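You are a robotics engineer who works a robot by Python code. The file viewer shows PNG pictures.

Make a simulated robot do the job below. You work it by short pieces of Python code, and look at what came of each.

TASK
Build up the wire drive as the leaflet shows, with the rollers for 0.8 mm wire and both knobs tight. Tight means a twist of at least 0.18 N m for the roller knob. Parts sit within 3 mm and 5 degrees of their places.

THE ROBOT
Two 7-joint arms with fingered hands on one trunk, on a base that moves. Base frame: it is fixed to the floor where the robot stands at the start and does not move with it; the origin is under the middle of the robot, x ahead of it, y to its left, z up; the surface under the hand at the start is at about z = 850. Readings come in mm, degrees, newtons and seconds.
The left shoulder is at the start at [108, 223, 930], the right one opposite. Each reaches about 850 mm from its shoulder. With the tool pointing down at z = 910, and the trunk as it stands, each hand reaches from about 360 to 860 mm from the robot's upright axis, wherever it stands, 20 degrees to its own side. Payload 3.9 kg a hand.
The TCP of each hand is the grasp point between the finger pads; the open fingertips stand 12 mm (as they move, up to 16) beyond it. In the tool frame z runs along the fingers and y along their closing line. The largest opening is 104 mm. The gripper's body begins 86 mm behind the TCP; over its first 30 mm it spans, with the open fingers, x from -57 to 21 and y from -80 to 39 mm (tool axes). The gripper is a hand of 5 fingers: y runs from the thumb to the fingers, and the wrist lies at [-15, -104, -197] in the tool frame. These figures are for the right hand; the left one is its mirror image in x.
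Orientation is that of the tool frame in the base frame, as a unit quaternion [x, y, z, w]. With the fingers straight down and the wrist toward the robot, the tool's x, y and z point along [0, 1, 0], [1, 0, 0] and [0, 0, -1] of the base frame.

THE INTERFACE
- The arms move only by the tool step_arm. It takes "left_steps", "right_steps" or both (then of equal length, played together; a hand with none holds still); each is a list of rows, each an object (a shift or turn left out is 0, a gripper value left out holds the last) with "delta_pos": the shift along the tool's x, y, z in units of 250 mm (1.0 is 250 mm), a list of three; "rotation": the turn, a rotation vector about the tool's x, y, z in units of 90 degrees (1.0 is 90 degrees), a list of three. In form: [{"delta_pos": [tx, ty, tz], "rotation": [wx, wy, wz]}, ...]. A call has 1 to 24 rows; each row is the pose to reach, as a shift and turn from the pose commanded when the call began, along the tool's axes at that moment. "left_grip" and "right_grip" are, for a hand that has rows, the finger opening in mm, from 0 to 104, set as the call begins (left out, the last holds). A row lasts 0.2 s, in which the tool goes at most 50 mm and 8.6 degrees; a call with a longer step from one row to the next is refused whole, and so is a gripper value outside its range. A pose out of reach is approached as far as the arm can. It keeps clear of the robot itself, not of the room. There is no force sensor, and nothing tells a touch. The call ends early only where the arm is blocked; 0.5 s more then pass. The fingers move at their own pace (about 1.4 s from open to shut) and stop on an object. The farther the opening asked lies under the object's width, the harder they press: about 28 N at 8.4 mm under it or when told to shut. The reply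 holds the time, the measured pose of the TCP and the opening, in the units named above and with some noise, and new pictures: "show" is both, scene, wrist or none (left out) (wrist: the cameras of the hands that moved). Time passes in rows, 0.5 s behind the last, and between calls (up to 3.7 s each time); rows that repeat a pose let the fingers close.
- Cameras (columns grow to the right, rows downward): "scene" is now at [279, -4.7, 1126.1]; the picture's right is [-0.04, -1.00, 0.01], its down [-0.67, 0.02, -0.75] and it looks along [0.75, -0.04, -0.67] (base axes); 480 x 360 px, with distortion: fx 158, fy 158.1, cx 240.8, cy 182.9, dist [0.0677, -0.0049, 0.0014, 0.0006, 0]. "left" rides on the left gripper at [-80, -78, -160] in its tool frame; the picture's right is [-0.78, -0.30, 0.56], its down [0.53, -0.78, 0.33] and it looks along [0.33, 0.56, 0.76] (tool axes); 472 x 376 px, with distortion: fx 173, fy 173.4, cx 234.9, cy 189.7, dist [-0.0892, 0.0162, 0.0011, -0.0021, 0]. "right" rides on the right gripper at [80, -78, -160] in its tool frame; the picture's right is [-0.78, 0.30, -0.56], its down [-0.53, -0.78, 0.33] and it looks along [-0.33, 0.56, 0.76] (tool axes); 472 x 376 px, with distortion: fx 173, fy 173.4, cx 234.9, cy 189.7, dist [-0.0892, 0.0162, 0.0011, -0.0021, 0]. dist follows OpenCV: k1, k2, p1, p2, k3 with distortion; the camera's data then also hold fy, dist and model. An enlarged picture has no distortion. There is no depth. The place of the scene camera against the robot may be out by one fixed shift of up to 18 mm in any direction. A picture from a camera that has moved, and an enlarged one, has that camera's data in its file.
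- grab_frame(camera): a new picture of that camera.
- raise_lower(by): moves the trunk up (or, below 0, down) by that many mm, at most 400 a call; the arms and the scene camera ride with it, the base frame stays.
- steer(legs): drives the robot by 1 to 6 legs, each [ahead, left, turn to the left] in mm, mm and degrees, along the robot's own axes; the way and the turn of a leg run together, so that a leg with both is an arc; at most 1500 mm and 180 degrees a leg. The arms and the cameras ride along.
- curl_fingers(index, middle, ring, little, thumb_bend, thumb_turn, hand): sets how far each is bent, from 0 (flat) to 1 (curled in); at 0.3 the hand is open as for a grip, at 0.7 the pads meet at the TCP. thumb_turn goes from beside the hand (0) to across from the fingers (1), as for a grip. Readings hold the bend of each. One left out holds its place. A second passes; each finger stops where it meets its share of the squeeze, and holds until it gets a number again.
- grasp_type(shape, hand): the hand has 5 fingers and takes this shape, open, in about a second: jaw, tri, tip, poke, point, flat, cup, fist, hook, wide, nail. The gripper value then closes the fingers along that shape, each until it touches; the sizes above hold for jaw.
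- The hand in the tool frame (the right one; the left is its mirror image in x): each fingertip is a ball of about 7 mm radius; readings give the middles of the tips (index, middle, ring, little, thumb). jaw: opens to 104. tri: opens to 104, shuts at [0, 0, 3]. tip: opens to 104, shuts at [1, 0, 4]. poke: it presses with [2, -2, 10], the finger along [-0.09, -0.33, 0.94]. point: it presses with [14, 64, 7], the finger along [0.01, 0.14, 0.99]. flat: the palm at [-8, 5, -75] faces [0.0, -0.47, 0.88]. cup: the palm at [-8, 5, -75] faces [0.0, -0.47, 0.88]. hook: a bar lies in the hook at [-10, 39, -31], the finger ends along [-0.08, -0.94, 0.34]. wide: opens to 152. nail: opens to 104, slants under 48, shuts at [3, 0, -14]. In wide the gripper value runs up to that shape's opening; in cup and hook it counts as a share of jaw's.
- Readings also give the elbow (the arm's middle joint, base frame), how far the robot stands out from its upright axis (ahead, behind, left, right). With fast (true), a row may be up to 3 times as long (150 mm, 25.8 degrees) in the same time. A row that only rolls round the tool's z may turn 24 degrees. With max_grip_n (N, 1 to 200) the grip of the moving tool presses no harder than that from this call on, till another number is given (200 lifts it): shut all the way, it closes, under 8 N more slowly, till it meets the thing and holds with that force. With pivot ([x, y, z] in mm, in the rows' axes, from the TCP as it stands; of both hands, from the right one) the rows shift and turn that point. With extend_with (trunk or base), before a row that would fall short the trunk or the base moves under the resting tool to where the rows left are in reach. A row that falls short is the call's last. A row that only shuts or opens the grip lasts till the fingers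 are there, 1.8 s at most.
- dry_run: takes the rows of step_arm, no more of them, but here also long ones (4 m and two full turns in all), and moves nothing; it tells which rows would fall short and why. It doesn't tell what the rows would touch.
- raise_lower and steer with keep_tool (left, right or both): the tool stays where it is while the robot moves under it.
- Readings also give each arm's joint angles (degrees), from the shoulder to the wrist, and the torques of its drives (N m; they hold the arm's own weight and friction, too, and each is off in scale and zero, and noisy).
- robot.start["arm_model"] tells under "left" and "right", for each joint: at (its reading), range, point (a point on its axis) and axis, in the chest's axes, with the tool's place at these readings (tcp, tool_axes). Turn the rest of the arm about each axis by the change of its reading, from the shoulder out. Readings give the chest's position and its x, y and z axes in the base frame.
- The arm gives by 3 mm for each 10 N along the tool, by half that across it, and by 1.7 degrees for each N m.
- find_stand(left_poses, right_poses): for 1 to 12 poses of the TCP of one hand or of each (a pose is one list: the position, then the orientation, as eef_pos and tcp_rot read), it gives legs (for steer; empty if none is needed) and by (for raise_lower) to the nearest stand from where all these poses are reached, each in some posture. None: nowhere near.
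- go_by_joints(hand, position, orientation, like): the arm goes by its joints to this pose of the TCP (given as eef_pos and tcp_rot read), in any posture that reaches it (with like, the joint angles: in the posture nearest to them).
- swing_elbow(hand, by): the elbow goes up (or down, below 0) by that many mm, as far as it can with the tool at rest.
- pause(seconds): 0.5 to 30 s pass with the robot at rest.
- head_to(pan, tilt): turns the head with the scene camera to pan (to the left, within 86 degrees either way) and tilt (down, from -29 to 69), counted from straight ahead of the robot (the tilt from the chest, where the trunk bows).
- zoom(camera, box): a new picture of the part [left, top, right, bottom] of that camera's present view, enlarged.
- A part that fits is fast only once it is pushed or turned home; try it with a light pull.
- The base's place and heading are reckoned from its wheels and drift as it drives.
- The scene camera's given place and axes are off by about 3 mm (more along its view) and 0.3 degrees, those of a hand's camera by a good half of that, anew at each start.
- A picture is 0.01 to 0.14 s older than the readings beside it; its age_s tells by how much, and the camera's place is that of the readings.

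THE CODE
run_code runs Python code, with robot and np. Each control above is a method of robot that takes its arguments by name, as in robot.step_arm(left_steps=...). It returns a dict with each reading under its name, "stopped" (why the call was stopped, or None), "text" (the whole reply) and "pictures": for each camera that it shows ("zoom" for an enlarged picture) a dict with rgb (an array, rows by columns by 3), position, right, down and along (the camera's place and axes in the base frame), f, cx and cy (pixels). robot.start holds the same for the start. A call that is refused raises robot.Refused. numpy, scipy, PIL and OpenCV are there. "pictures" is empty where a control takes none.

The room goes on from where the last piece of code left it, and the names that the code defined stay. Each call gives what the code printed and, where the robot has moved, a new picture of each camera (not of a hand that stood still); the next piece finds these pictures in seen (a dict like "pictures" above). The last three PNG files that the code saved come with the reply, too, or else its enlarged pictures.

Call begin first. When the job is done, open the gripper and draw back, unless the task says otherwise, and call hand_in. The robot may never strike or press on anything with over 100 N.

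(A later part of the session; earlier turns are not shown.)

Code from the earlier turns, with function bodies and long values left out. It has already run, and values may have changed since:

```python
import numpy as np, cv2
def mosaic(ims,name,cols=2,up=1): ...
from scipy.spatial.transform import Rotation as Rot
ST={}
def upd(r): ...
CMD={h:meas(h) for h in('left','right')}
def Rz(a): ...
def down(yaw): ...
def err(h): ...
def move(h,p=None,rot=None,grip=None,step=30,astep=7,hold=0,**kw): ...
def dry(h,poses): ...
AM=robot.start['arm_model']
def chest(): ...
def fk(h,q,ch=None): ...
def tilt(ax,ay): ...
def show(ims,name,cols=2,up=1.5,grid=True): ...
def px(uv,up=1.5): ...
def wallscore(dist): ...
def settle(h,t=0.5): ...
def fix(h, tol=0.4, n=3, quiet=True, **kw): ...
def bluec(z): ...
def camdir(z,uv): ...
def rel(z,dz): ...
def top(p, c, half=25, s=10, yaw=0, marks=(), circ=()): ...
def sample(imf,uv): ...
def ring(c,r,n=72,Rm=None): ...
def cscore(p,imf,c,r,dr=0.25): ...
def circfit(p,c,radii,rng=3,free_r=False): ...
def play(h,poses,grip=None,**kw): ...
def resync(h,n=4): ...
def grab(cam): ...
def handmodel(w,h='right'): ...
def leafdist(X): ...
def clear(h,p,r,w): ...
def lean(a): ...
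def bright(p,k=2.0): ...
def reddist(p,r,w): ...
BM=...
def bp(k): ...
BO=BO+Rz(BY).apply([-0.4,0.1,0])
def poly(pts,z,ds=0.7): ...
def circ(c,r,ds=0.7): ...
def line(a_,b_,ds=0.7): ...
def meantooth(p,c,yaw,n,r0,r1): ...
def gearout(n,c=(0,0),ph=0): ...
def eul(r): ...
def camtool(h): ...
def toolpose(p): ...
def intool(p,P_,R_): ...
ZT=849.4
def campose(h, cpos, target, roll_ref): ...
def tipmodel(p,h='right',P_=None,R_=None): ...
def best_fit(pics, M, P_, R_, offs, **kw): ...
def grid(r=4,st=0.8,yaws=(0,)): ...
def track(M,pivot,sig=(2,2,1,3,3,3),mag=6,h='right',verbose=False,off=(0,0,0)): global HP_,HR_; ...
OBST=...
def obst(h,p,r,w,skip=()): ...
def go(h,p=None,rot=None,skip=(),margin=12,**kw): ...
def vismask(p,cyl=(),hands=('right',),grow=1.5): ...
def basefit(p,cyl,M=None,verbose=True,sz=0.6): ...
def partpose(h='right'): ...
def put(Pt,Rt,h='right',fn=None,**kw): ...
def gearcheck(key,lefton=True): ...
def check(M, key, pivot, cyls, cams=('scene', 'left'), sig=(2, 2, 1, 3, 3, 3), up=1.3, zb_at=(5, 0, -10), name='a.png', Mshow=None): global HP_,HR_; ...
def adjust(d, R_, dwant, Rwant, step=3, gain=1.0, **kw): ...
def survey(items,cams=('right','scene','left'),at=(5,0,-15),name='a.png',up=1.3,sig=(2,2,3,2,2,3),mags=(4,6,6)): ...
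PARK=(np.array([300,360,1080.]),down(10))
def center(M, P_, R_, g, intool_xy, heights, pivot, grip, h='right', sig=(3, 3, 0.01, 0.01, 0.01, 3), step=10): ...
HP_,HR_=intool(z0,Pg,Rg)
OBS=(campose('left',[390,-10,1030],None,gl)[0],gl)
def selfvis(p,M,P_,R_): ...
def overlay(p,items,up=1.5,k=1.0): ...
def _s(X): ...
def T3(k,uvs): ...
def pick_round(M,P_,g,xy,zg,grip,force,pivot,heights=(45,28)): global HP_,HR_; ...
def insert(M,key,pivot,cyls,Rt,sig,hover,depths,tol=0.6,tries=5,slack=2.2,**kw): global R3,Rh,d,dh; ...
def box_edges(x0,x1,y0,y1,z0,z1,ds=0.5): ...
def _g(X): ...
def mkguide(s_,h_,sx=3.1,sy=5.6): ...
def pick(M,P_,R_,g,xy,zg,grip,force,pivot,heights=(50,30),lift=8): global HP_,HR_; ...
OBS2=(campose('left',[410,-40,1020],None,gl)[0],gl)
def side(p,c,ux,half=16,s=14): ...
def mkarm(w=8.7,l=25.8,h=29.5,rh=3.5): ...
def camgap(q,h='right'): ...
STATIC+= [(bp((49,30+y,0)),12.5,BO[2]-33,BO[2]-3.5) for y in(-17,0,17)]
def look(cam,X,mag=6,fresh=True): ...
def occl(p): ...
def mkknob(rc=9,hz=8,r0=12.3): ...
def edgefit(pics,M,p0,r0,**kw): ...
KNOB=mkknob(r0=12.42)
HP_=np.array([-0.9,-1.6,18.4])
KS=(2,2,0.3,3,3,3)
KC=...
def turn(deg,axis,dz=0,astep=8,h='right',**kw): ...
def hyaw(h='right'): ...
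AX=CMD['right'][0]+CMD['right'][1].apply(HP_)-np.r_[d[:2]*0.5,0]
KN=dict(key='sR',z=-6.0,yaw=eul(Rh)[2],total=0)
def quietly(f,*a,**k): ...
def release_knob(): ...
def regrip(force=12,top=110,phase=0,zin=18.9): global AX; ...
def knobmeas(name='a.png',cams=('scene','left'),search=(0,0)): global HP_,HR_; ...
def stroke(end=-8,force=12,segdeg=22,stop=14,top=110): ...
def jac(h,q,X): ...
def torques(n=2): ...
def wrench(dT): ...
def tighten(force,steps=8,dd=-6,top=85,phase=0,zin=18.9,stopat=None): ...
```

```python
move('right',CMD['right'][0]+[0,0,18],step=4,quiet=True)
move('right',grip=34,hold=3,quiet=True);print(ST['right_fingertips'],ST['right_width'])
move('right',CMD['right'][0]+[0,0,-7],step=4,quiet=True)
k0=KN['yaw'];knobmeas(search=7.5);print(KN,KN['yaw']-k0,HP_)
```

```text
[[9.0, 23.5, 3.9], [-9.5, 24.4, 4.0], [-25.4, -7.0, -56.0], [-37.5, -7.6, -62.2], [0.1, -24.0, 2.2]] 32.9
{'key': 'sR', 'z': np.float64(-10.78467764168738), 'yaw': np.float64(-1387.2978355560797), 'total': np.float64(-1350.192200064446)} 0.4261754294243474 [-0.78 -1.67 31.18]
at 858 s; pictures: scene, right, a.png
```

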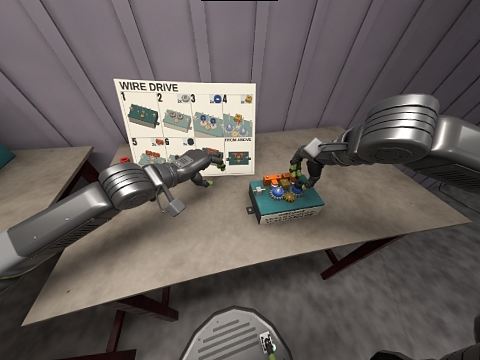

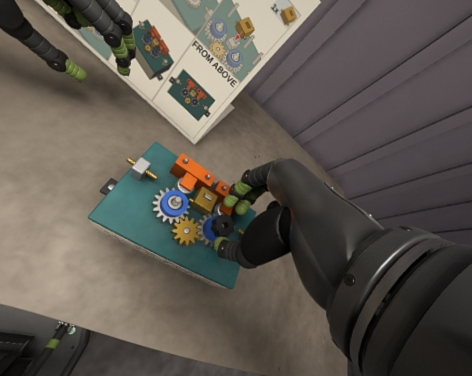

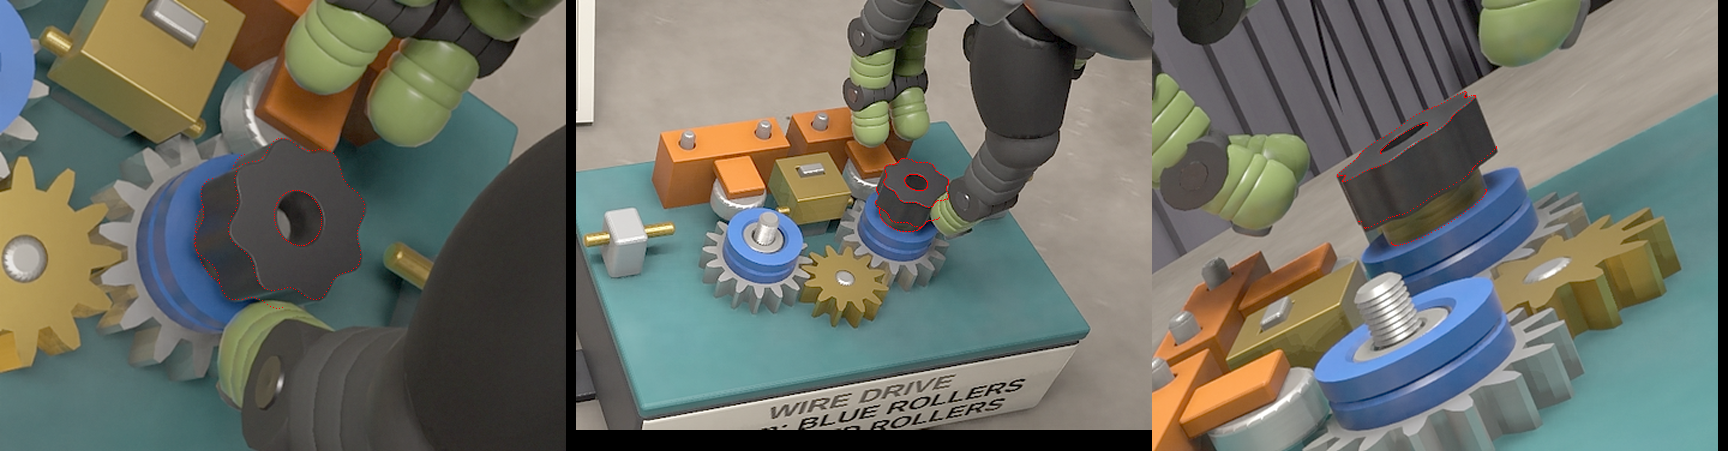

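```python
def tighten(force,steps=6,dd=-4,top=85,phase=22.5,zin=17.8,released=False,limit=0.4):
    if not released: release_knob()
    y0=top-((top-(KN['yaw']+phase))%45);turn(y0+6-hyaw(),AX);turn(-6,AX);base=[torques()]
    for k in range(steps): turn(dd,AX);base.append(torques())
    knobmeas(None,cams=(),search=5);k00=KN['yaw']
    regrip(force,top,phase,zin);ky=KN['yaw'];T=torques();w,sd=wrench(T-base[0]);print('grip',ST['right_width'],HP_.round(1),'yaw',round(hyaw()),'knob %.1f'%(ky-k00),'F',w[:3].round(1),'twist %.2f'%w[5])
    for k in range(steps):
        turn(dd,AX);T=torques();dy=knobmeas(None,cams=(),search=(-7.5,2.5));w,sd=wrench(T-base[k+1])
        print('hand %d knob %.1f w %.1f'%(dd*(k+1),KN['yaw']-k00,ST['right_width']),'dT',(T-base[k+1]).round(2),'F',w[:3].round(1),'twist %.2f'%w[5],'tips',np.array(ST['right_fingertips'])[[0,1,4]].ravel())
        if ST['right_width']<9 or -w[5]>limit: break
    knobmeas(search=2.5)
    if ST['right_width']<9: move('right',CMD['right'][0]+[0,0,16],step=4,quiet=True);move('right',grip=34,hold=2,quiet=True)
    else: release_knob()
    knobmeas('b.png',search=7.5);print('after release: knob %.1f z %.2f'%(KN['yaw']-k00,KN['z']))
tighten(200,released=True)
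```

```text
grip 15.0 [-1.3  0.1 18.8] yaw 75 knob 0.2 F [1.1 2.3 1.2] twist -0.04
hand -4 knob -0.9 w 14.6 dT [ 0.12 -0.08  0.28 -0.31 -0.09  0.36  0.14] F [1.  1.1 0.2] twist -0.18 tips [  9.8  14.4   4.3  -8.8  15.9   4.2  -1.  -16.4   2.7]
hand -8 knob -0.6 w 14.9 dT [ 0.77  1.28  1.11 -1.24 -0.74  0.87  0.06] F [4.2 0.6 1.6] twist -0.20 tips [  8.6  13.3   3.3 -10.4  16.5   3.5   0.9 -16.2   2.6]
hand -12 knob -0.9 w 15.0 dT [ 0.8   1.11  1.33 -1.91 -1.03  0.76 -0.01] F [ 5.4 -0.3  1.5] twist -0.16 tips [  8.6  13.3   3.3 -10.8  15.9   4.6  -1.2 -14.7   3.2]
hand -16 knob -0.5 w 14.3 dT [ 0.96  1.39  0.91 -1.97 -1.15  0.2  -0.13] F [ 4.7 -2.4  1.2] twist -0.06 tips [  9.4  11.8   2.1  -5.7  17.4   4.1  -0.9 -16.2   2.4]
hand -20 knob -0.6 w 14.4 dT [ 0.67  1.85  1.21 -1.18 -0.91  0.4  -0.04] F [ 3.6 -1.3  1.9] twist -0.10 tips [  8.   13.1   3.4  -5.1  16.5   4.2  -0.9 -16.2   2.4]
hand -24 knob -0.7 w 14.3 dT [-0.31  0.42  0.1   0.34  0.02  0.14  0.2 ] F [-0.3  0.8 -0. ] twist -0.22 tips [ 10.   13.6   3.7 -11.5  14.5   3.3   0.6 -15.5   3.2]
after release: knob -0.5 z -10.81
at 889 s; pictures: scene, right, a.png, b.png
```

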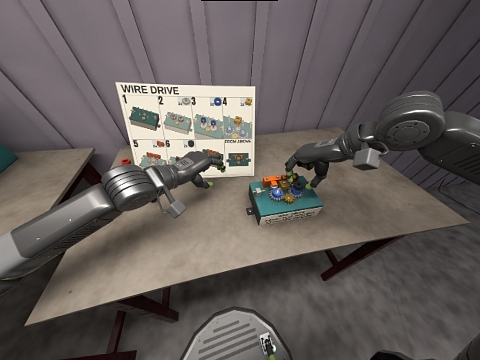

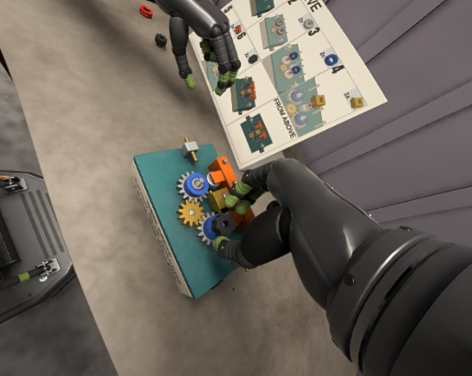

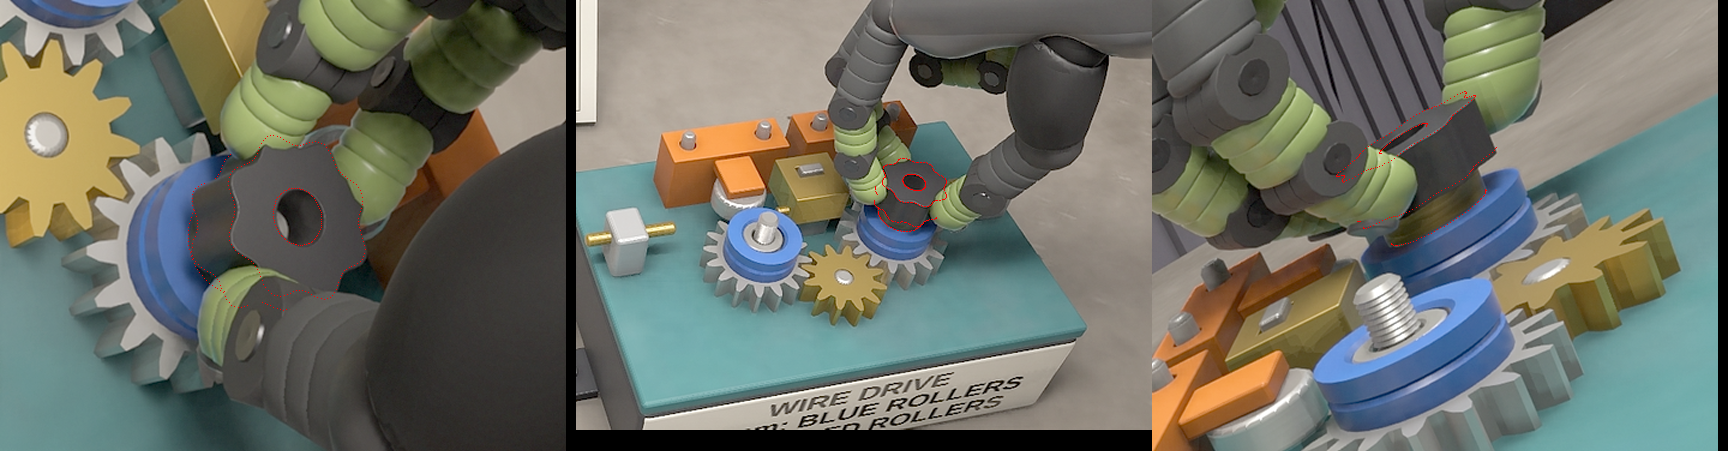

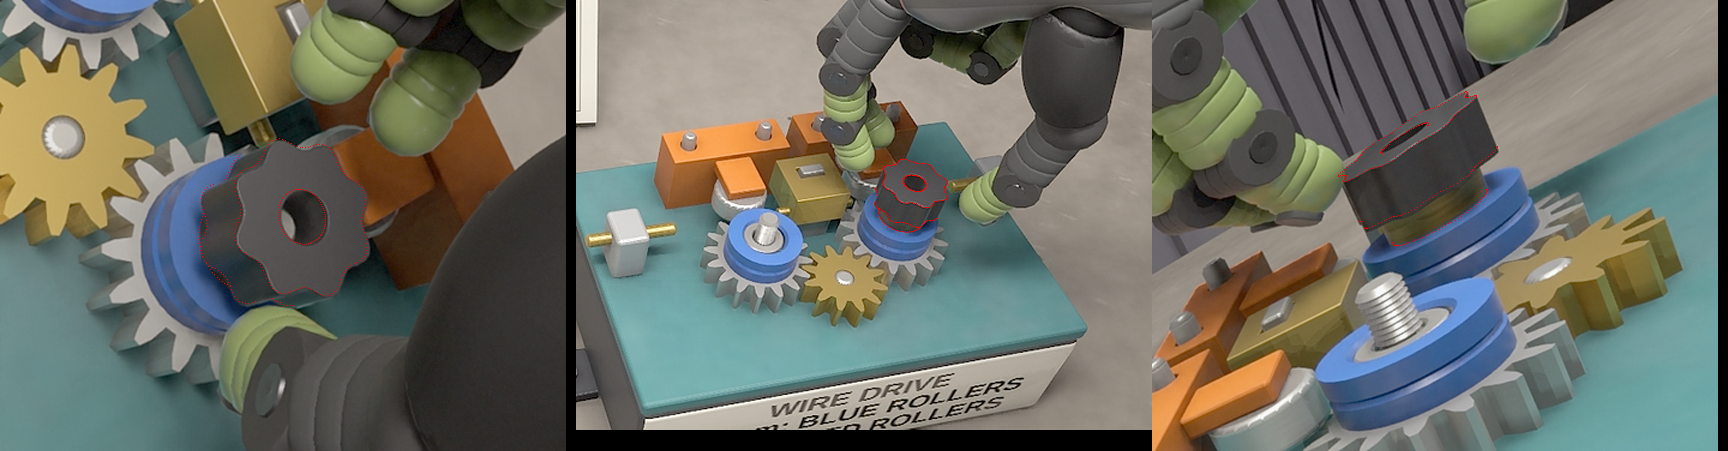

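```python
def snug(phase,deg=-24,top=85,zin=18.0,astep=8,force=200):
    # hand is released above the knob
    y0=top-((top-(KN['yaw']+phase))%45);turn(y0-hyaw(),AX);turn(deg,AX,astep=astep);b0=np.array(ST['right_joint torques'])
    knobmeas(None,cams=(),search=5);k00=KN['yaw']
    regrip(force,top,phase,zin);w0=ST['right_width'];it=HP_.copy()
    turn(deg,AX,astep=astep);T=np.array(ST['right_joint torques']);w,sd=wrench(T-b0);w1=ST['right_width'];tips=np.array(ST['right_fingertips'])[[0,1,4]].ravel()
    if w1<9: move('right',CMD['right'][0]+[0,0,16],step=4,quiet=True);move('right',grip=34,hold=2,quiet=True)
    else: release_knob()
    knobmeas(search=(-15,5));print('phase',phase,'yaw %.0f'%y0,'intool',it.round(1),'w',w0,w1,'dT',(T-b0).round(2),'F',w[:3].round(1),'twist %.2f'%w[5],'| knob moved %.1f total %.1f z %.2f'%(KN['yaw']-k00,KN['total'],KN['z']),tips)
for ph in(0,-10,8): snug(ph)
```

```text
phase 0 yaw 52 intool [-0.4 -0.3 16.7] w 16.4 14.8 dT [ 1.03  2.63  1.75 -1.76 -1.44 -0.4   0.08] F [ 3.8 -3.9  3.4] twist -0.29 | knob moved -0.2 total -1350.7 z -10.78 [  8.   12.    3.4 -10.5  15.8   4.2  -6.6 -16.2   1.9]
phase -10 yaw 42 intool [-0.7 -1.7 17.4] w 13.2 11.9 dT [ 0.74  1.47  0.71 -1.3  -0.95 -0.53  0.03] F [ 2.7 -3.1  1.5] twist -0.17 | knob moved -0.2 total -1350.8 z -10.77 [  8.1  12.1   3.8  -8.4  15.2   4.4  -7.6 -18.    1.7]
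phase 8 yaw 60 intool [-1.4 -0.5 16.2] w 18.1 17.1 dT [ 1.57  0.88  1.56 -2.71 -1.71  0.1  -0.03] F [ 7.  -2.   1.8] twist -0.15 | knob moved -0.0 total -1350.8 z -10.76 [  9.7  12.4   2.7  -7.9  17.    2.7  -6.7 -15.9   1.4]
at 921 s; pictures: scene, right, a.png
```

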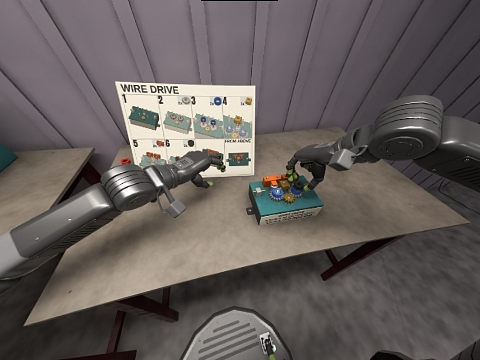

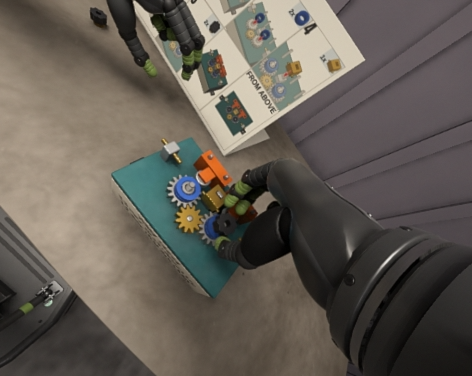

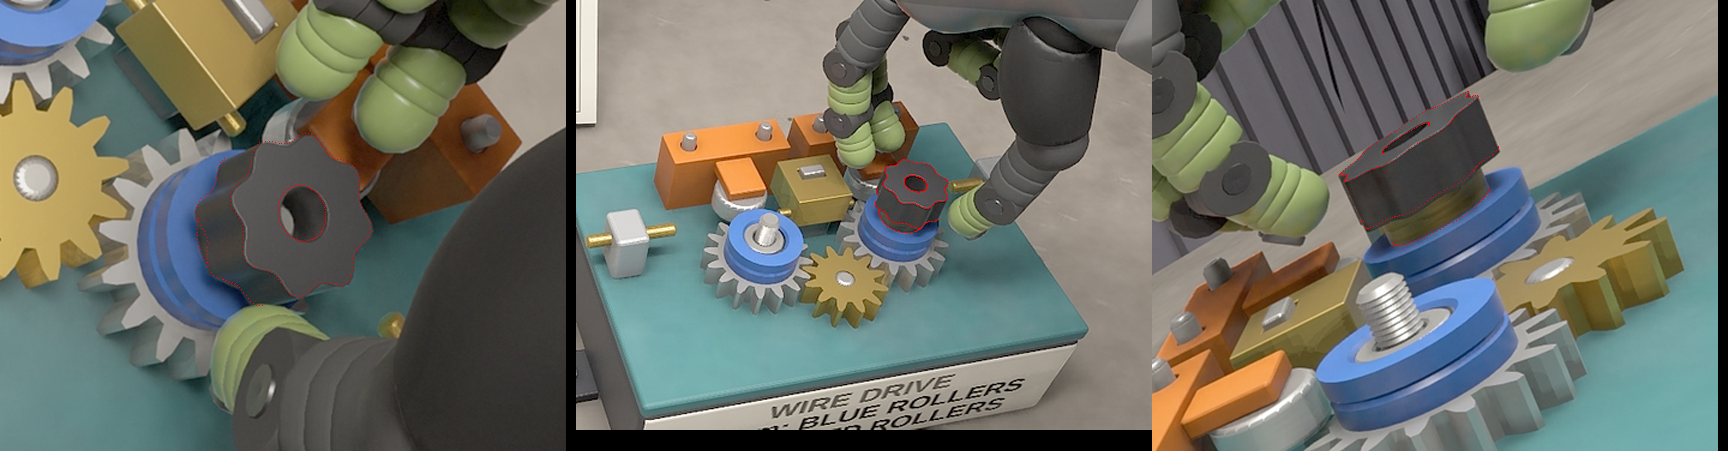

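```python
import inspect
print(OBST)
print(CMD['right'][0],hyaw(),CMD['left'][0])
print(PARK[0],OBS[0],OBS2[0])
print(KN, AX)
print(STATIC)
print(KC)
```

```text
{'knob1': (541, 115, 13, 870), 'redA': (520, 232, 15, 862), 'redB': (722, 295, 15, 862), 'welder': (640, 680, 230, 1250)}
[ 540.11 -324.06  962.78] 36.086421607216145 [581.02 -77.81 932.14]
[ 300.  360. 1080.] [561.21 -47.9  941.89] [581.02 -77.81 932.14]
{'key': 'sR', 'z': np.float64(-10.764042287663756), 'yaw': np.float64(-1387.9163617049207), 'total': np.float64(-1350.8107262132871)} [ 539.41 -325.31  933.78]
[(array([ 524.94, -265.96,  943.26]), 15, np.float64(920.259261349835), np.float64(932.559261349835)), (array([ 538.62, -324.38,  943.26]), 15, np.float64(920.259261349835), np.float64(932.559261349835)), (array([ 554.17, -289.92,  943.26]), 15, np.float64(921.259261349835), np.float64(937.659261349835)), (array([ 590.2 , -329.76,  943.26]), 12.5, np.float64(910.259261349835), np.float64(939.759261349835)), (array([ 586.33, -313.21,  943.26]), 12.5, np.float64(910.259261349835), np.float64(939.759261349835)), (array([ 582.45, -296.66,  943.26]), 12.5, np.float64(910.259261349835), np.float64(939.759261349835)), (array([ 576.53, -271.34,  943.26]), 12.5, np.float64(910.259261349835), np.float64(939.759261349835)), (array([ 572.65, -254.79,  943.26]), 12.5, np.float64(910.259261349835), np.float64(939.759261349835)), (array([ 568.78, -238.24,  943.26]), 12.5, np.float64(910.259261349835), np.float64(939.759261349835))]
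[(0, 0, 9, 0, 8), (0, 0, 13, 8, 20)]
at 921 s; pictures: none, as the robot has not moved
```

```python
KN_R=dict(KN)
print(go('right',CMD['right'][0]+[0,0,45],skip=('base',),step=10))
print(go('left',[500,120,1030],Rz(-35)*tilt(0,-25)*down(0)))
print(go('left',*PARK))
STATIC=STATIC+[(bp('sR'),13,BO[2]-11,BO[2]+9.3)]
```

```text
right at [ 539.1 -324.7 1004.1] err [-1.01 -0.64 -3.68] [ 0.05  0.1  -0.19] w 34.1 q [84.2, 78.0, -49.9, 130.8, 86.4, -81.4, 32.6]
True
left at [ 501.4  118.9 1029.5] err [ 1.4 -1.1 -0.5] [-0.17  0.32  0.05] w 41.8 q [78.6, 66.0, -52.5, 118.9, 93.2, -49.6, 0.6]
True
left at [ 301.2  361.5 1080.5] err [1.2 1.5 0.5] [ 0.09 -0.07 -0.18] w 41.8 q [85.6, 98.5, -41.2, 113.8, 99.6, -87.1, 13.0]
True
at 928 s; pictures: scene, right, left
```

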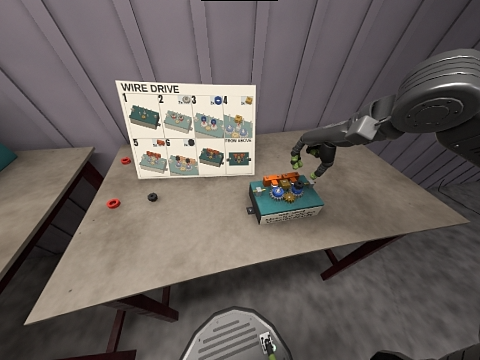

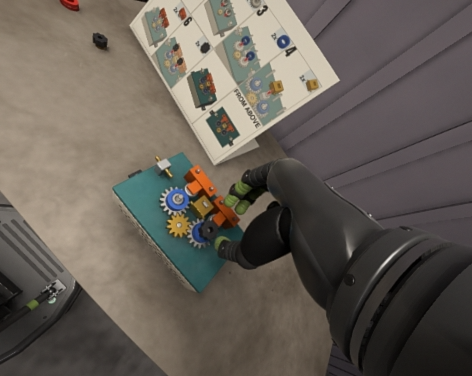

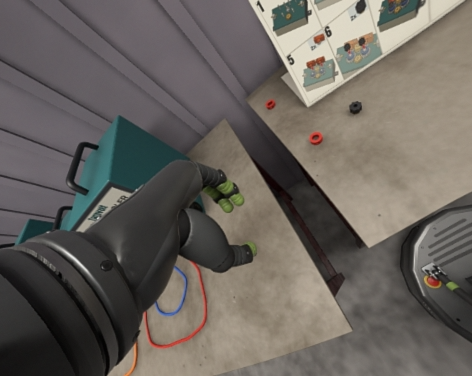

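```python
for yw in (30,45,60,75,90,105):
    t=dry('right',[(np.array([541,-100,1010]),down(yw)),(np.array([541,115,950]),down(yw)),(np.array([541,115,867]),down(yw))])
    print(yw,t.split('\n')[0][:200], obst('right',np.array([541,115,867]),down(yw),40,('knob1',))[0])
z=look('scene',[541,115,860],6)
show(z,'a.png') if 'show' in globals() else None
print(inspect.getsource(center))
```

```text
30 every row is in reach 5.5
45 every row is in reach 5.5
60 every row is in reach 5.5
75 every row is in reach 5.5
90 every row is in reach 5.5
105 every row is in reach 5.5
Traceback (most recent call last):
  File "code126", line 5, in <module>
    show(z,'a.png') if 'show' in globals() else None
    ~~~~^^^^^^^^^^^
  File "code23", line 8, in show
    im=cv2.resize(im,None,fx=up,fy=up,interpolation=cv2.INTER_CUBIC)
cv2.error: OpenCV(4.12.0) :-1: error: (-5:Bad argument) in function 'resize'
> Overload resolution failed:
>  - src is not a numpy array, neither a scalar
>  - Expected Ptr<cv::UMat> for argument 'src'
at 928 s; pictures: scene, 2501_zoom.png
```

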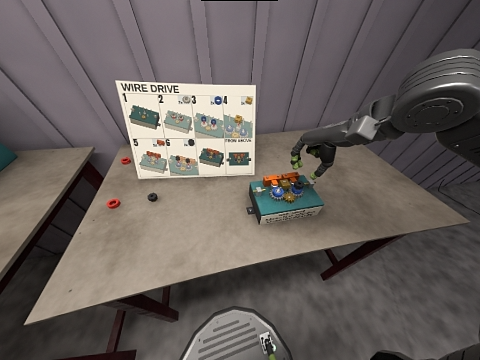

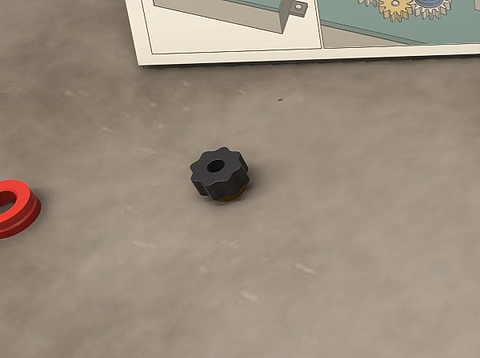

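```python
print(obst('right',np.array([541,115,867]),down(75),40,('knob1',)))
ok=go('right',[520,-200,1020],down(70),skip=('base',)) and go('right',[541,115,950],down(75),grip=38)
print(ok)
if ok:
    z=look('right',[541,115,ZT+15],6)
    c0=circfit(z,[541,115,ZT+20],[4.4],6);print(c0)
    Pg=np.r_[c0[:2],ZT]
    Pg,Rg=best_fit(z,KNOB,Pg,Rz(0),grid(.8,.8,np.arange(0,45,2.5)),sig=(3,3,.01,.01,.01,3));print(Pg,eul(Rg))
    mosaic([overlay(z,[(KNOB,Pg,Rg)],1.3),top(z,c0,20,10)],'a.png',2)
```

```text
(5.5, 'table')
right at [ 517.6 -197.2 1019.3] err [-2.4  2.8 -0.7] [ 0.04  0.23 -0.17] w 34.1 q [88.6, 54.8, -53.2, 121.6, 93.9, -81.7, 12.8]
right at [540.8 115.4 946.3] err [-0.2  0.4 -3.7] [-0.1   0.13 -0.17] w 37.1 q [90.7, 3.3, -70.9, 78.2, 71.5, -70.8, 13.6]
True
[542.53 120.34 869.4 ]
  fit n 293 of 462 inl 232 med 0.09 dx [ 0.02 -0.01  0.   -0.    0.   -0.45]
[542.55 120.33 849.4 ] [-0.    0.    2.05]
at 933 s; pictures: scene, right, a.png
```

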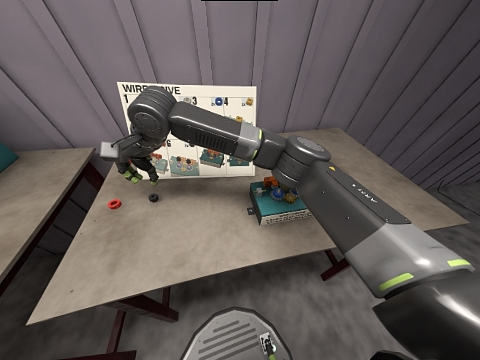

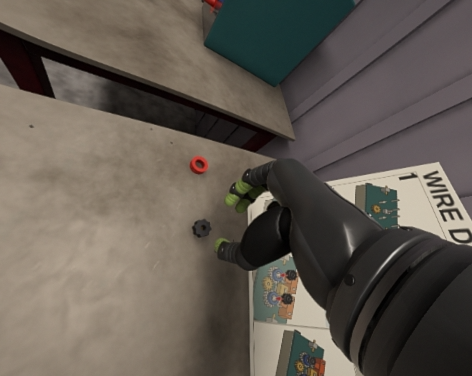

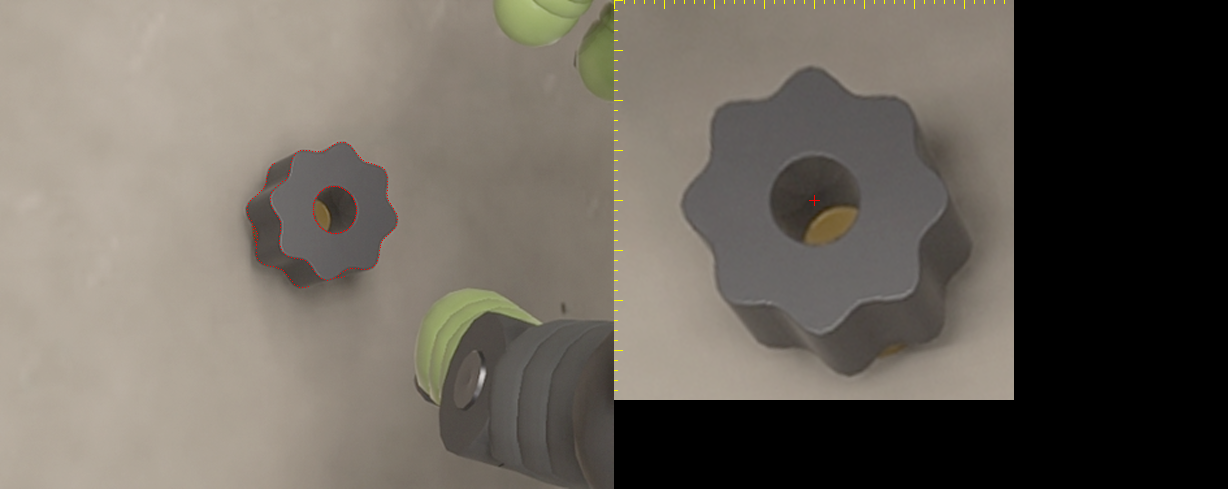

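```python
print(ST['right_elbow'])
for yw in (47,92):
    print(yw,obst('right',np.array([542.5,120.3,867]),down(yw),40,('knob1','table')))
print(go('right',[542.5,120.3,925],down(92),skip=('knob1',)))
print(ST['right_elbow'])
```

```text
[501.8, -280.4, 1056.9]
47 (58.4, 'leaflet')
92 (56.5, 'redA')
right at [543.2 120.8 922.1] err [ 0.7  0.5 -2.9] [-0.    0.23 -0.17] w 37.1 q [87.4, 1.2, -68.8, 70.2, 80.7, -69.7, -11.3]
True
[494.3, -272.0, 1041.6]
at 935 s; pictures: scene, right
```

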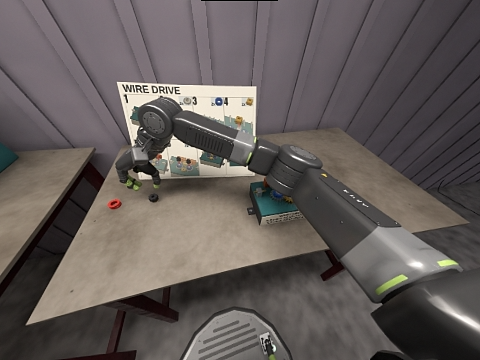

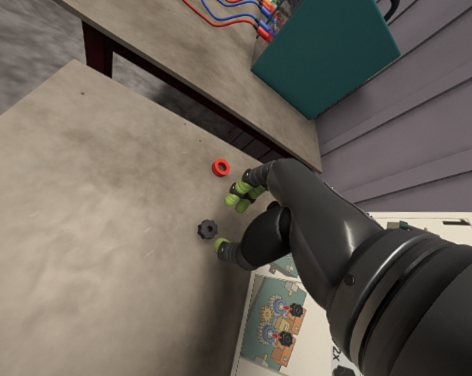

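```python
r=robot.swing_elbow(hand='right',by=70);upd(r);print(r['stopped'],ST['right_elbow'],ST['right_joint angles'],err('right'))
print(r['text'][:300])
```

```text
None [500.5, -281.2, 1111.7] [101.0, 3.9, -90.3, 70.4, 100.8, -54.9, -11.3] (array([-0.5,  0.5, -3.4]), array([-0.12,  0.11, -0.17]))
t: 935.8
left_eef_pos: [302.5, 361.3, 1080.1]
left_tcp_rot: [0.644, 0.765, 0.0, 0.0]
left_width: 41.8
left_shape: tri
left_bend: [0.54, 0.53, 0.95, 0.96, 0.54, 1.0]
left_fingertips: [[-7.9, 28.2, 4.2], [9.0, 27.8, 2.9], [25.3, -6.5, -55.2], [35.8, -7.9, -61.9], [-0.7, -30.5, 3.3]]
left_joint angles:
at 936 s; pictures: scene
```

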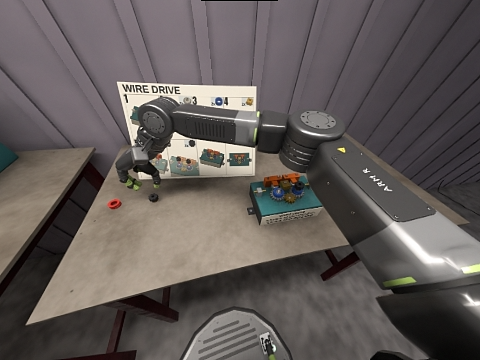

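```python
move('right',[542.5,120.3,905],down(92),step=10);print(ST['right_elbow'])
if ST['right_elbow'][2]>1085:
    pick(KNOB,Pg,Rg,down(92),(-0.2,-0.5),17.8,38,12,(0,0,15),heights=(52,36));print(ST['right_elbow'])
```

```text
right at [543.2 120.9 903.8] err [ 0.7  0.6 -1.2] [-0.12  0.11 -0.17] w 37.1 q [99.0, 3.9, -90.8, 70.6, 99.3, -53.5, -11.3]
[500.8, -281.5, 1101.8]
  hz 52 in tool [-1.01  0.8  51.17] yaw 2.0 cmd-frame [543.32 121.65 850.23]
  hz 36 in tool [ 0.18  0.19 34.98] yaw 2.0 cmd-frame [542.92 122.32 851.25]
right at [542.8 122.8 865.8] err [ 0.02  0.12 -2.74] [-0.12  0.34 -0.28] w 37.1 q [96.5, 3.3, -93.5, 69.9, 98.3, -50.1, -12.1]
before closing [ 0.68 -1.49 16.02]
right at [542.9 122.  866.4] err [ 0.8   0.13 -2.14] [-0.24  0.34 -0.28] w 18.5 q [96.6, 3.5, -93.5, 70.4, 98.2, -50.0, -11.8]
[[8.8, 15.5, 4.2], [-9.4, 15.2, 4.3], [-24.8, -6.9, -62.0], [-34.7, -8.3, -67.8], [-0.1, -16.9, 2.8]]
  fit n 233 of 462 inl 177 med 0.1 dx [-0.4  -0.36  0.   -0.    0.    2.9 ]
[542.58 121.55 849.4 ] [-0.    0.    0.85] [-0.55  0.25 17.42]
right at [543.3 123.  876.5] err [ 1.2   1.13 -0.04] [-0.24  0.34 -0.28] w 18.6 q [97.3, 3.5, -92.9, 70.4, 98.5, -50.9, -11.7]
  fit n 246 of 462 inl 206 med 0.09 dx [-0.42 -0.59  0.91 -1.01  0.7   0.38]
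18.6 [ 0.08 -0.6  16.52] [-0.96  0.62  1.23] 859.7999020853442 [[9.3, 15.0, 4.2], [-9.4, 15.2, 4.3]] [-0.1, -16.9, 2.8]
  fit n 243 of 462 inl 202 med 0.08 dx [-0.19 -0.18  0.4  -0.03 -0.02 -0.06]
18.6 [ 0.27 -0.78 16.12] [-0.99  0.61  1.15] 860.083515273596 [[9.3, 15.0, 4.2], [-9.4, 15.2, 4.3]] [-0.1, -16.9, 2.8]
  fit n 244 of 462 inl 201 med 0.08 dx [-0.04 -0.14  0.28  0.01  0.02  0.  ]
18.6 [ 0.32 -0.92 15.84] [-0.98  0.65  1.15] 860.2509492885854 [[9.3, 15.0, 4.2], [-9.4, 15.2, 4.3]] [-0.1, -16.9, 2.8]
[504.0, -279.4, 1086.2]
at 945 s; pictures: scene, right, a.png
```

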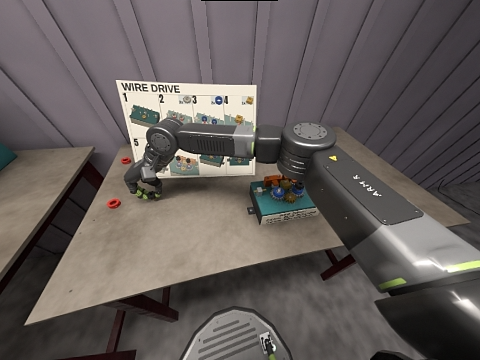

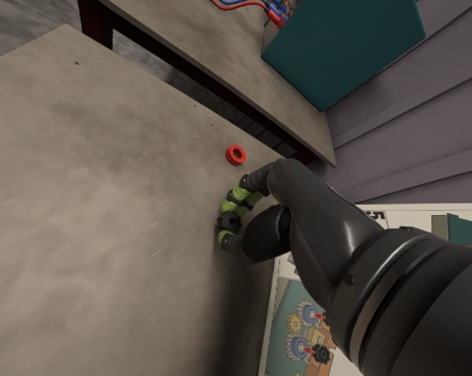

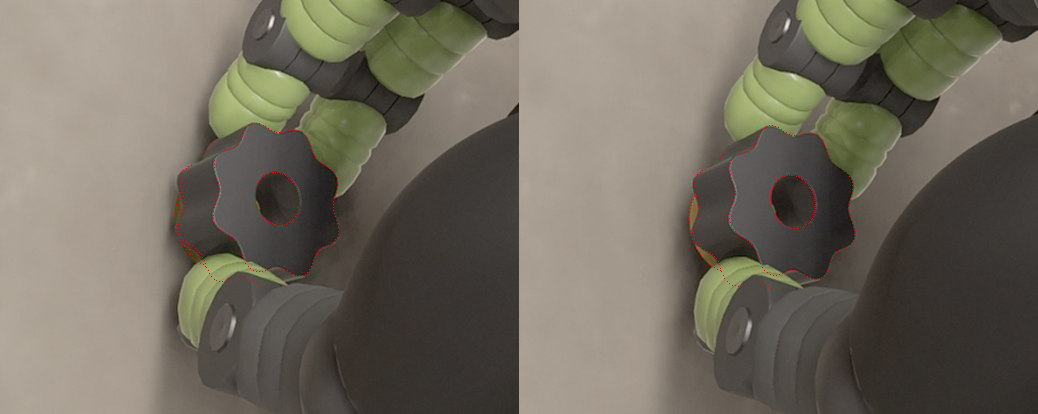

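```python
del OBST['knob1']
HP_=np.array([-0.4,0.0,17.4]);z,P2,R2=track(KNOB,(0,0,15),sig=KS);print(HP_,eul(R2))
move('right',CMD['right'][0]+[0,0,40],step=10);print(ST['right_elbow'])
print(go('right',[540,60,1000],step=25));print(ST['right_elbow'])
z,P2,R2=track(KNOB,(0,0,15),sig=KS);print(HP_,eul(R2),hyaw())
Rt=Rz(eul(R2)[2]+108-hyaw())
print(put(bp('sL')+[-10,90,48],Rt,fn=go,skip=('base',),step=25));print(ST['right_elbow'])
print(put(bp('sL')+[0,0,30],Rt,fn=go,skip=('base',),step=15));print(ST['right_elbow'])
z,P2,R2=track(KNOB,(0,0,15),sig=KS);print(HP_,eul(R2),hyaw(),P2-bp('sL'))
mosaic([overlay(z,[(KNOB,P2,R2)],1.3)],'a.png',1)
```

```text
[-0.71 -0.4  17.25] [-1.86  0.12  3.3 ]
right at [542.3 122.7 913.7] err [ 0.2   0.83 -2.84] [-0.24  0.34 -0.28] w 17.9 q [101.1, 3.5, -91.4, 70.2, 101.3, -53.9, -11.4]
[503.8, -284.4, 1108.8]
right at [539.3  60.6 998.9] err [-0.7  0.6 -1.1] [-0.12  0.23 -0.28] w 18.2 q [108.6, 13.8, -86.6, 80.8, 105.8, -61.2, -8.8]
True
[511.2, -340.5, 1153.4]
[-0.71 -0.36 17.14] [-1.3   0.38  2.97] 92.0
right at [ 513.3 -177.  1007.3] err [-0.94 -0.82 -1.1 ] [-0.05 -0.08  0.1 ] w 18.2 q [103.8, 52.3, -77.4, 108.2, 121.0, -73.7, -34.3]
True
[458.8, -548.9, 1117.5]
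right at [ 523.2 -266.9  988.3] err [-1.04 -0.72 -2.1 ] [-0.05 -0.08  0.1 ] w 18.6 q [100.5, 66.0, -76.6, 109.8, 124.6, -78.4, -46.1]
True
[410.6, -608.5, 1100.7]
[-0.49 -0.64 17.06] [-0.21  0.29 17.84] 107.73252964790615 [-1.25 -1.   27.45]
at 953 s; pictures: scene, right, a.png
```

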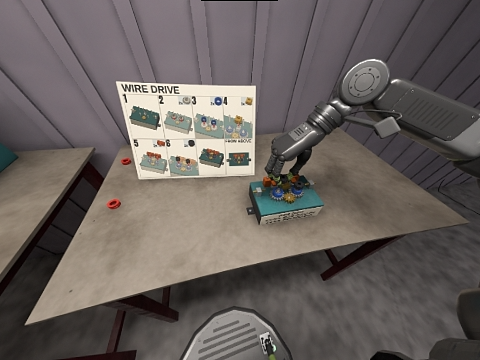

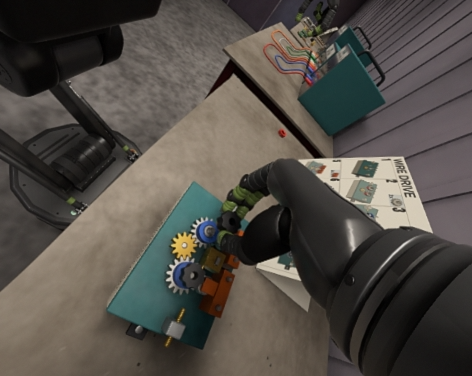

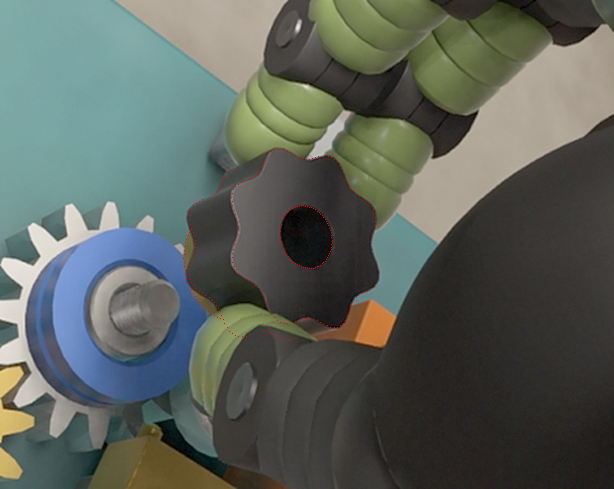

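```python
resync('right')
print(put(bp('sL')+[0,0,8],Rt,fn=go,skip=('base',),step=6))
print(go('left',[500,120,1030],Rz(-35)*tilt(0,-25)*down(0)))
print(go('left',*OBS))
d,R3,dh,Rh=check(KNOB,'sL',(0,0,15),KC,sig=KS)
P_,r_=CMD['right']
print(dry('right',[(P_+[0,0,-10],Rz(-60)*r_),(P_+[0,0,-15],Rz(-118)*r_)]).split('\n')[0])
```

```text
right at [ 522.7 -265.2  968.7] err [-1.58  0.72  0.38] [ 0.13  0.11 -0.01] w 18.6 q [97.7, 66.5, -77.1, 110.2, 123.7, -76.5, -49.0]
True
left at [ 502.3  120.9 1029. ] err [ 2.3  0.9 -1. ] [-0.1   0.2  -0.02] w 41.8 q [78.6, 66.0, -52.8, 118.6, 93.6, -49.5, -0.1]
True
left at [562.5 -47.  943.1] err [1.29 0.9  1.21] [-0.01 -0.04 -0.14] w 41.8 q [66.9, 41.0, -61.9, 118.2, 51.9, -36.7, 21.4]
True
hand cam: [ 0.71 -1.01  6.15] [ 0.45  0.21 20.22] | joint: [ 0.39 -1.48  7.09] [ 0.94 -0.02 20.45] | in tool [-0.5  -0.45 16.99] w 18.7 zerr -1.7
every row is in reach
at 960 s; pictures: scene, right, left, a.png
```

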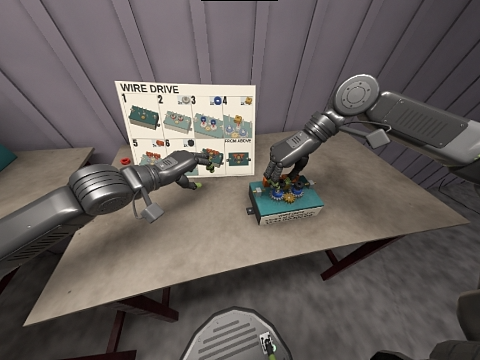

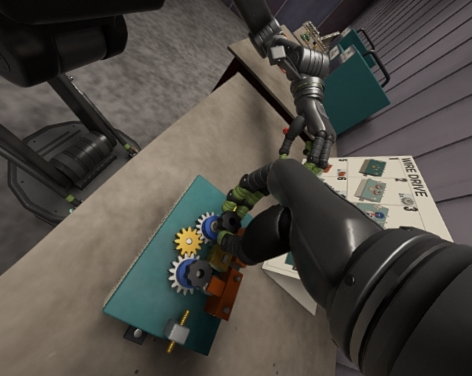

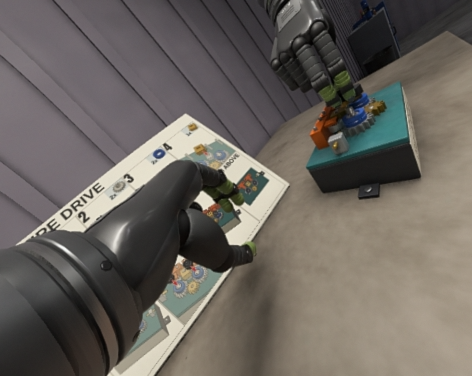

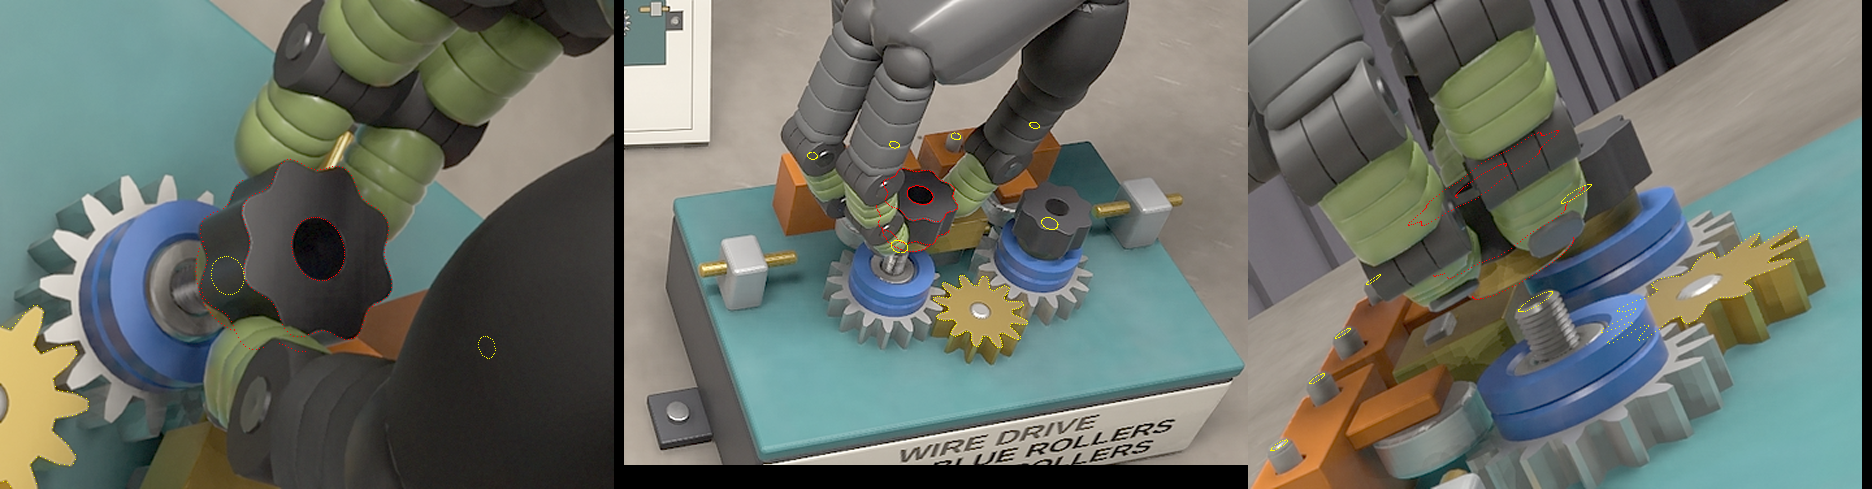

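```python
Rt=Rz(eul(Rh)[2])
print(insert(KNOB,'sL',(0,0,15),KC,Rt,KS,2.0,(),tol=0.5))
```

```text
hand cam: [-0.05  1.23  2.74] [ 0.13 -0.19 20.39] | joint: [-0.48  0.68  3.76] [ 0.62 -0.19 20.51] | in tool [-0.51 -0.58 16.9 ] w 18.7 zerr 0.4
hand cam: [-1.06  0.76  1.22] [-0.   -0.12 19.34] | joint: [-1.24  0.58  1.83] [ 0.52 -0.32 19.32] | in tool [-0.21 -0.58 16.8 ] w 18.7 zerr -1.0
hand cam: [0.06 0.37 0.01] [-0.09 -0.42 18.93] | joint: [-0.35 -0.07  0.95] [ 0.45 -0.34 19.06] | in tool [ 0.03 -0.71 16.7 ] w 18.7 zerr -1.0
True
at 962 s; pictures: scene, right, a.png
```

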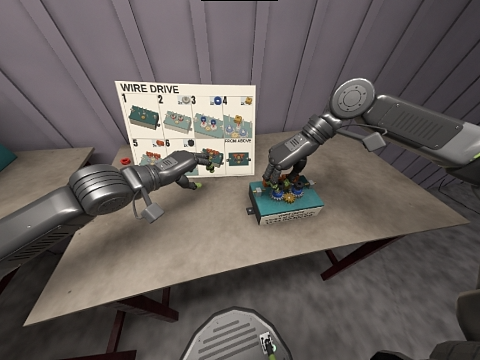

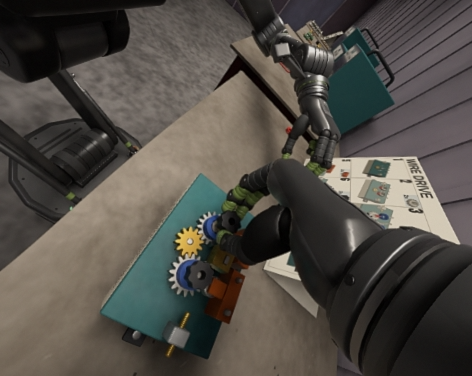

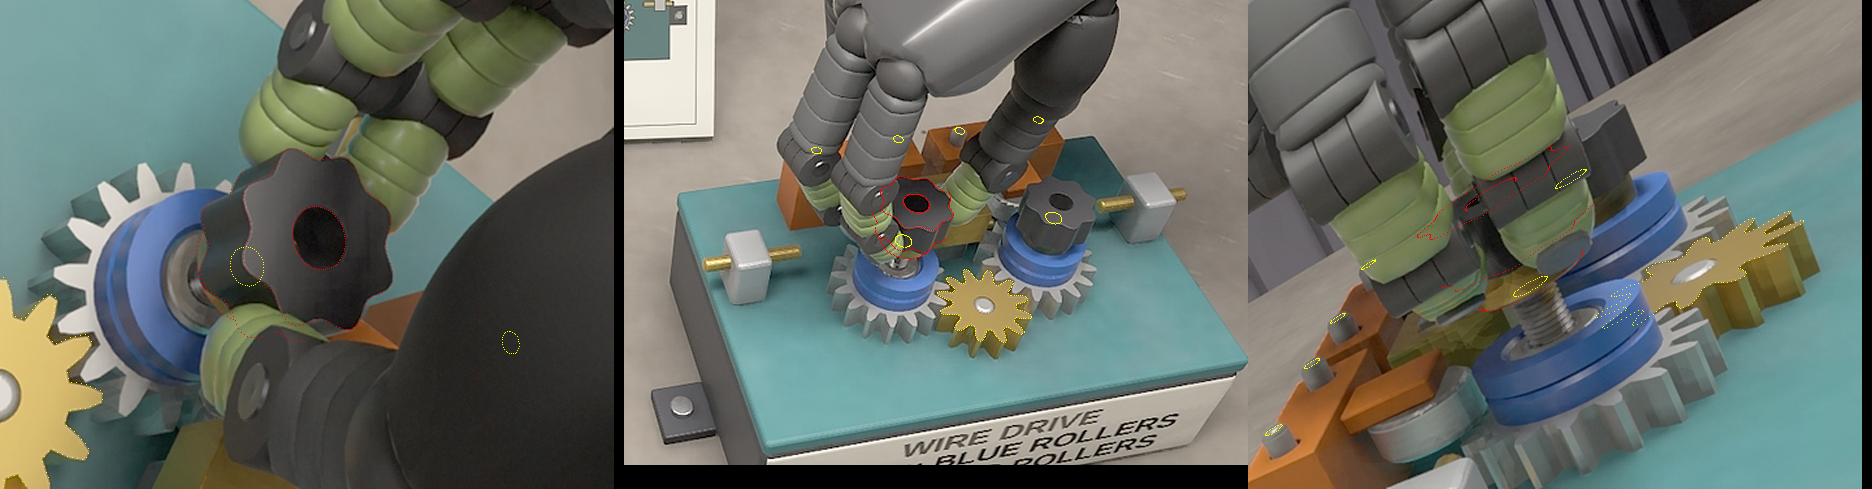

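```python
for k in range(4):
    move('right',CMD['right'][0]+[-0.3*d[0],-0.3*d[1],-1.6],quiet=True)
    d,R3,dh,Rh=check(KNOB,'sL',(0,0,15),KC,sig=KS)
    if err('right')[0][2]>2.0 or d[2]<-5.5: break
```

```text
hand cam: [-0.33  0.53 -0.62] [-0.06  0.53 18.98] | joint: [-0.56  0.43 -0.28] [ 0.47  0.61 19.13] | in tool [ 0.4  -0.78 16.61] w 18.7 zerr -0.3
hand cam: [ 0.81 -0.16 -1.8 ] [ 0.51  1.51 18.75] | joint: [ 0.56 -0.23 -1.41] [ 1.19  1.5  18.95] | in tool [ 0.59 -0.58 16.52] w 18.7 zerr -0.0
hand cam: [ 0.12  0.2  -3.51] [-0.17  0.83 19.36] | joint: [ 0.   -0.03 -3.05] [ 0.06  0.59 19.42] | in tool [ 0.47 -0.88 16.45] w 18.7 zerr 1.1
hand cam: [ 0.11 -0.   -6.58] [-0.08  0.78 19.56] | joint: [-0.11 -0.19 -6.27] [ 0.07  1.01 19.64] | in tool [ 0.48 -0.72 16.41] w 18.4 zerr -1.5
at 965 s; pictures: scene, right, a.png
```

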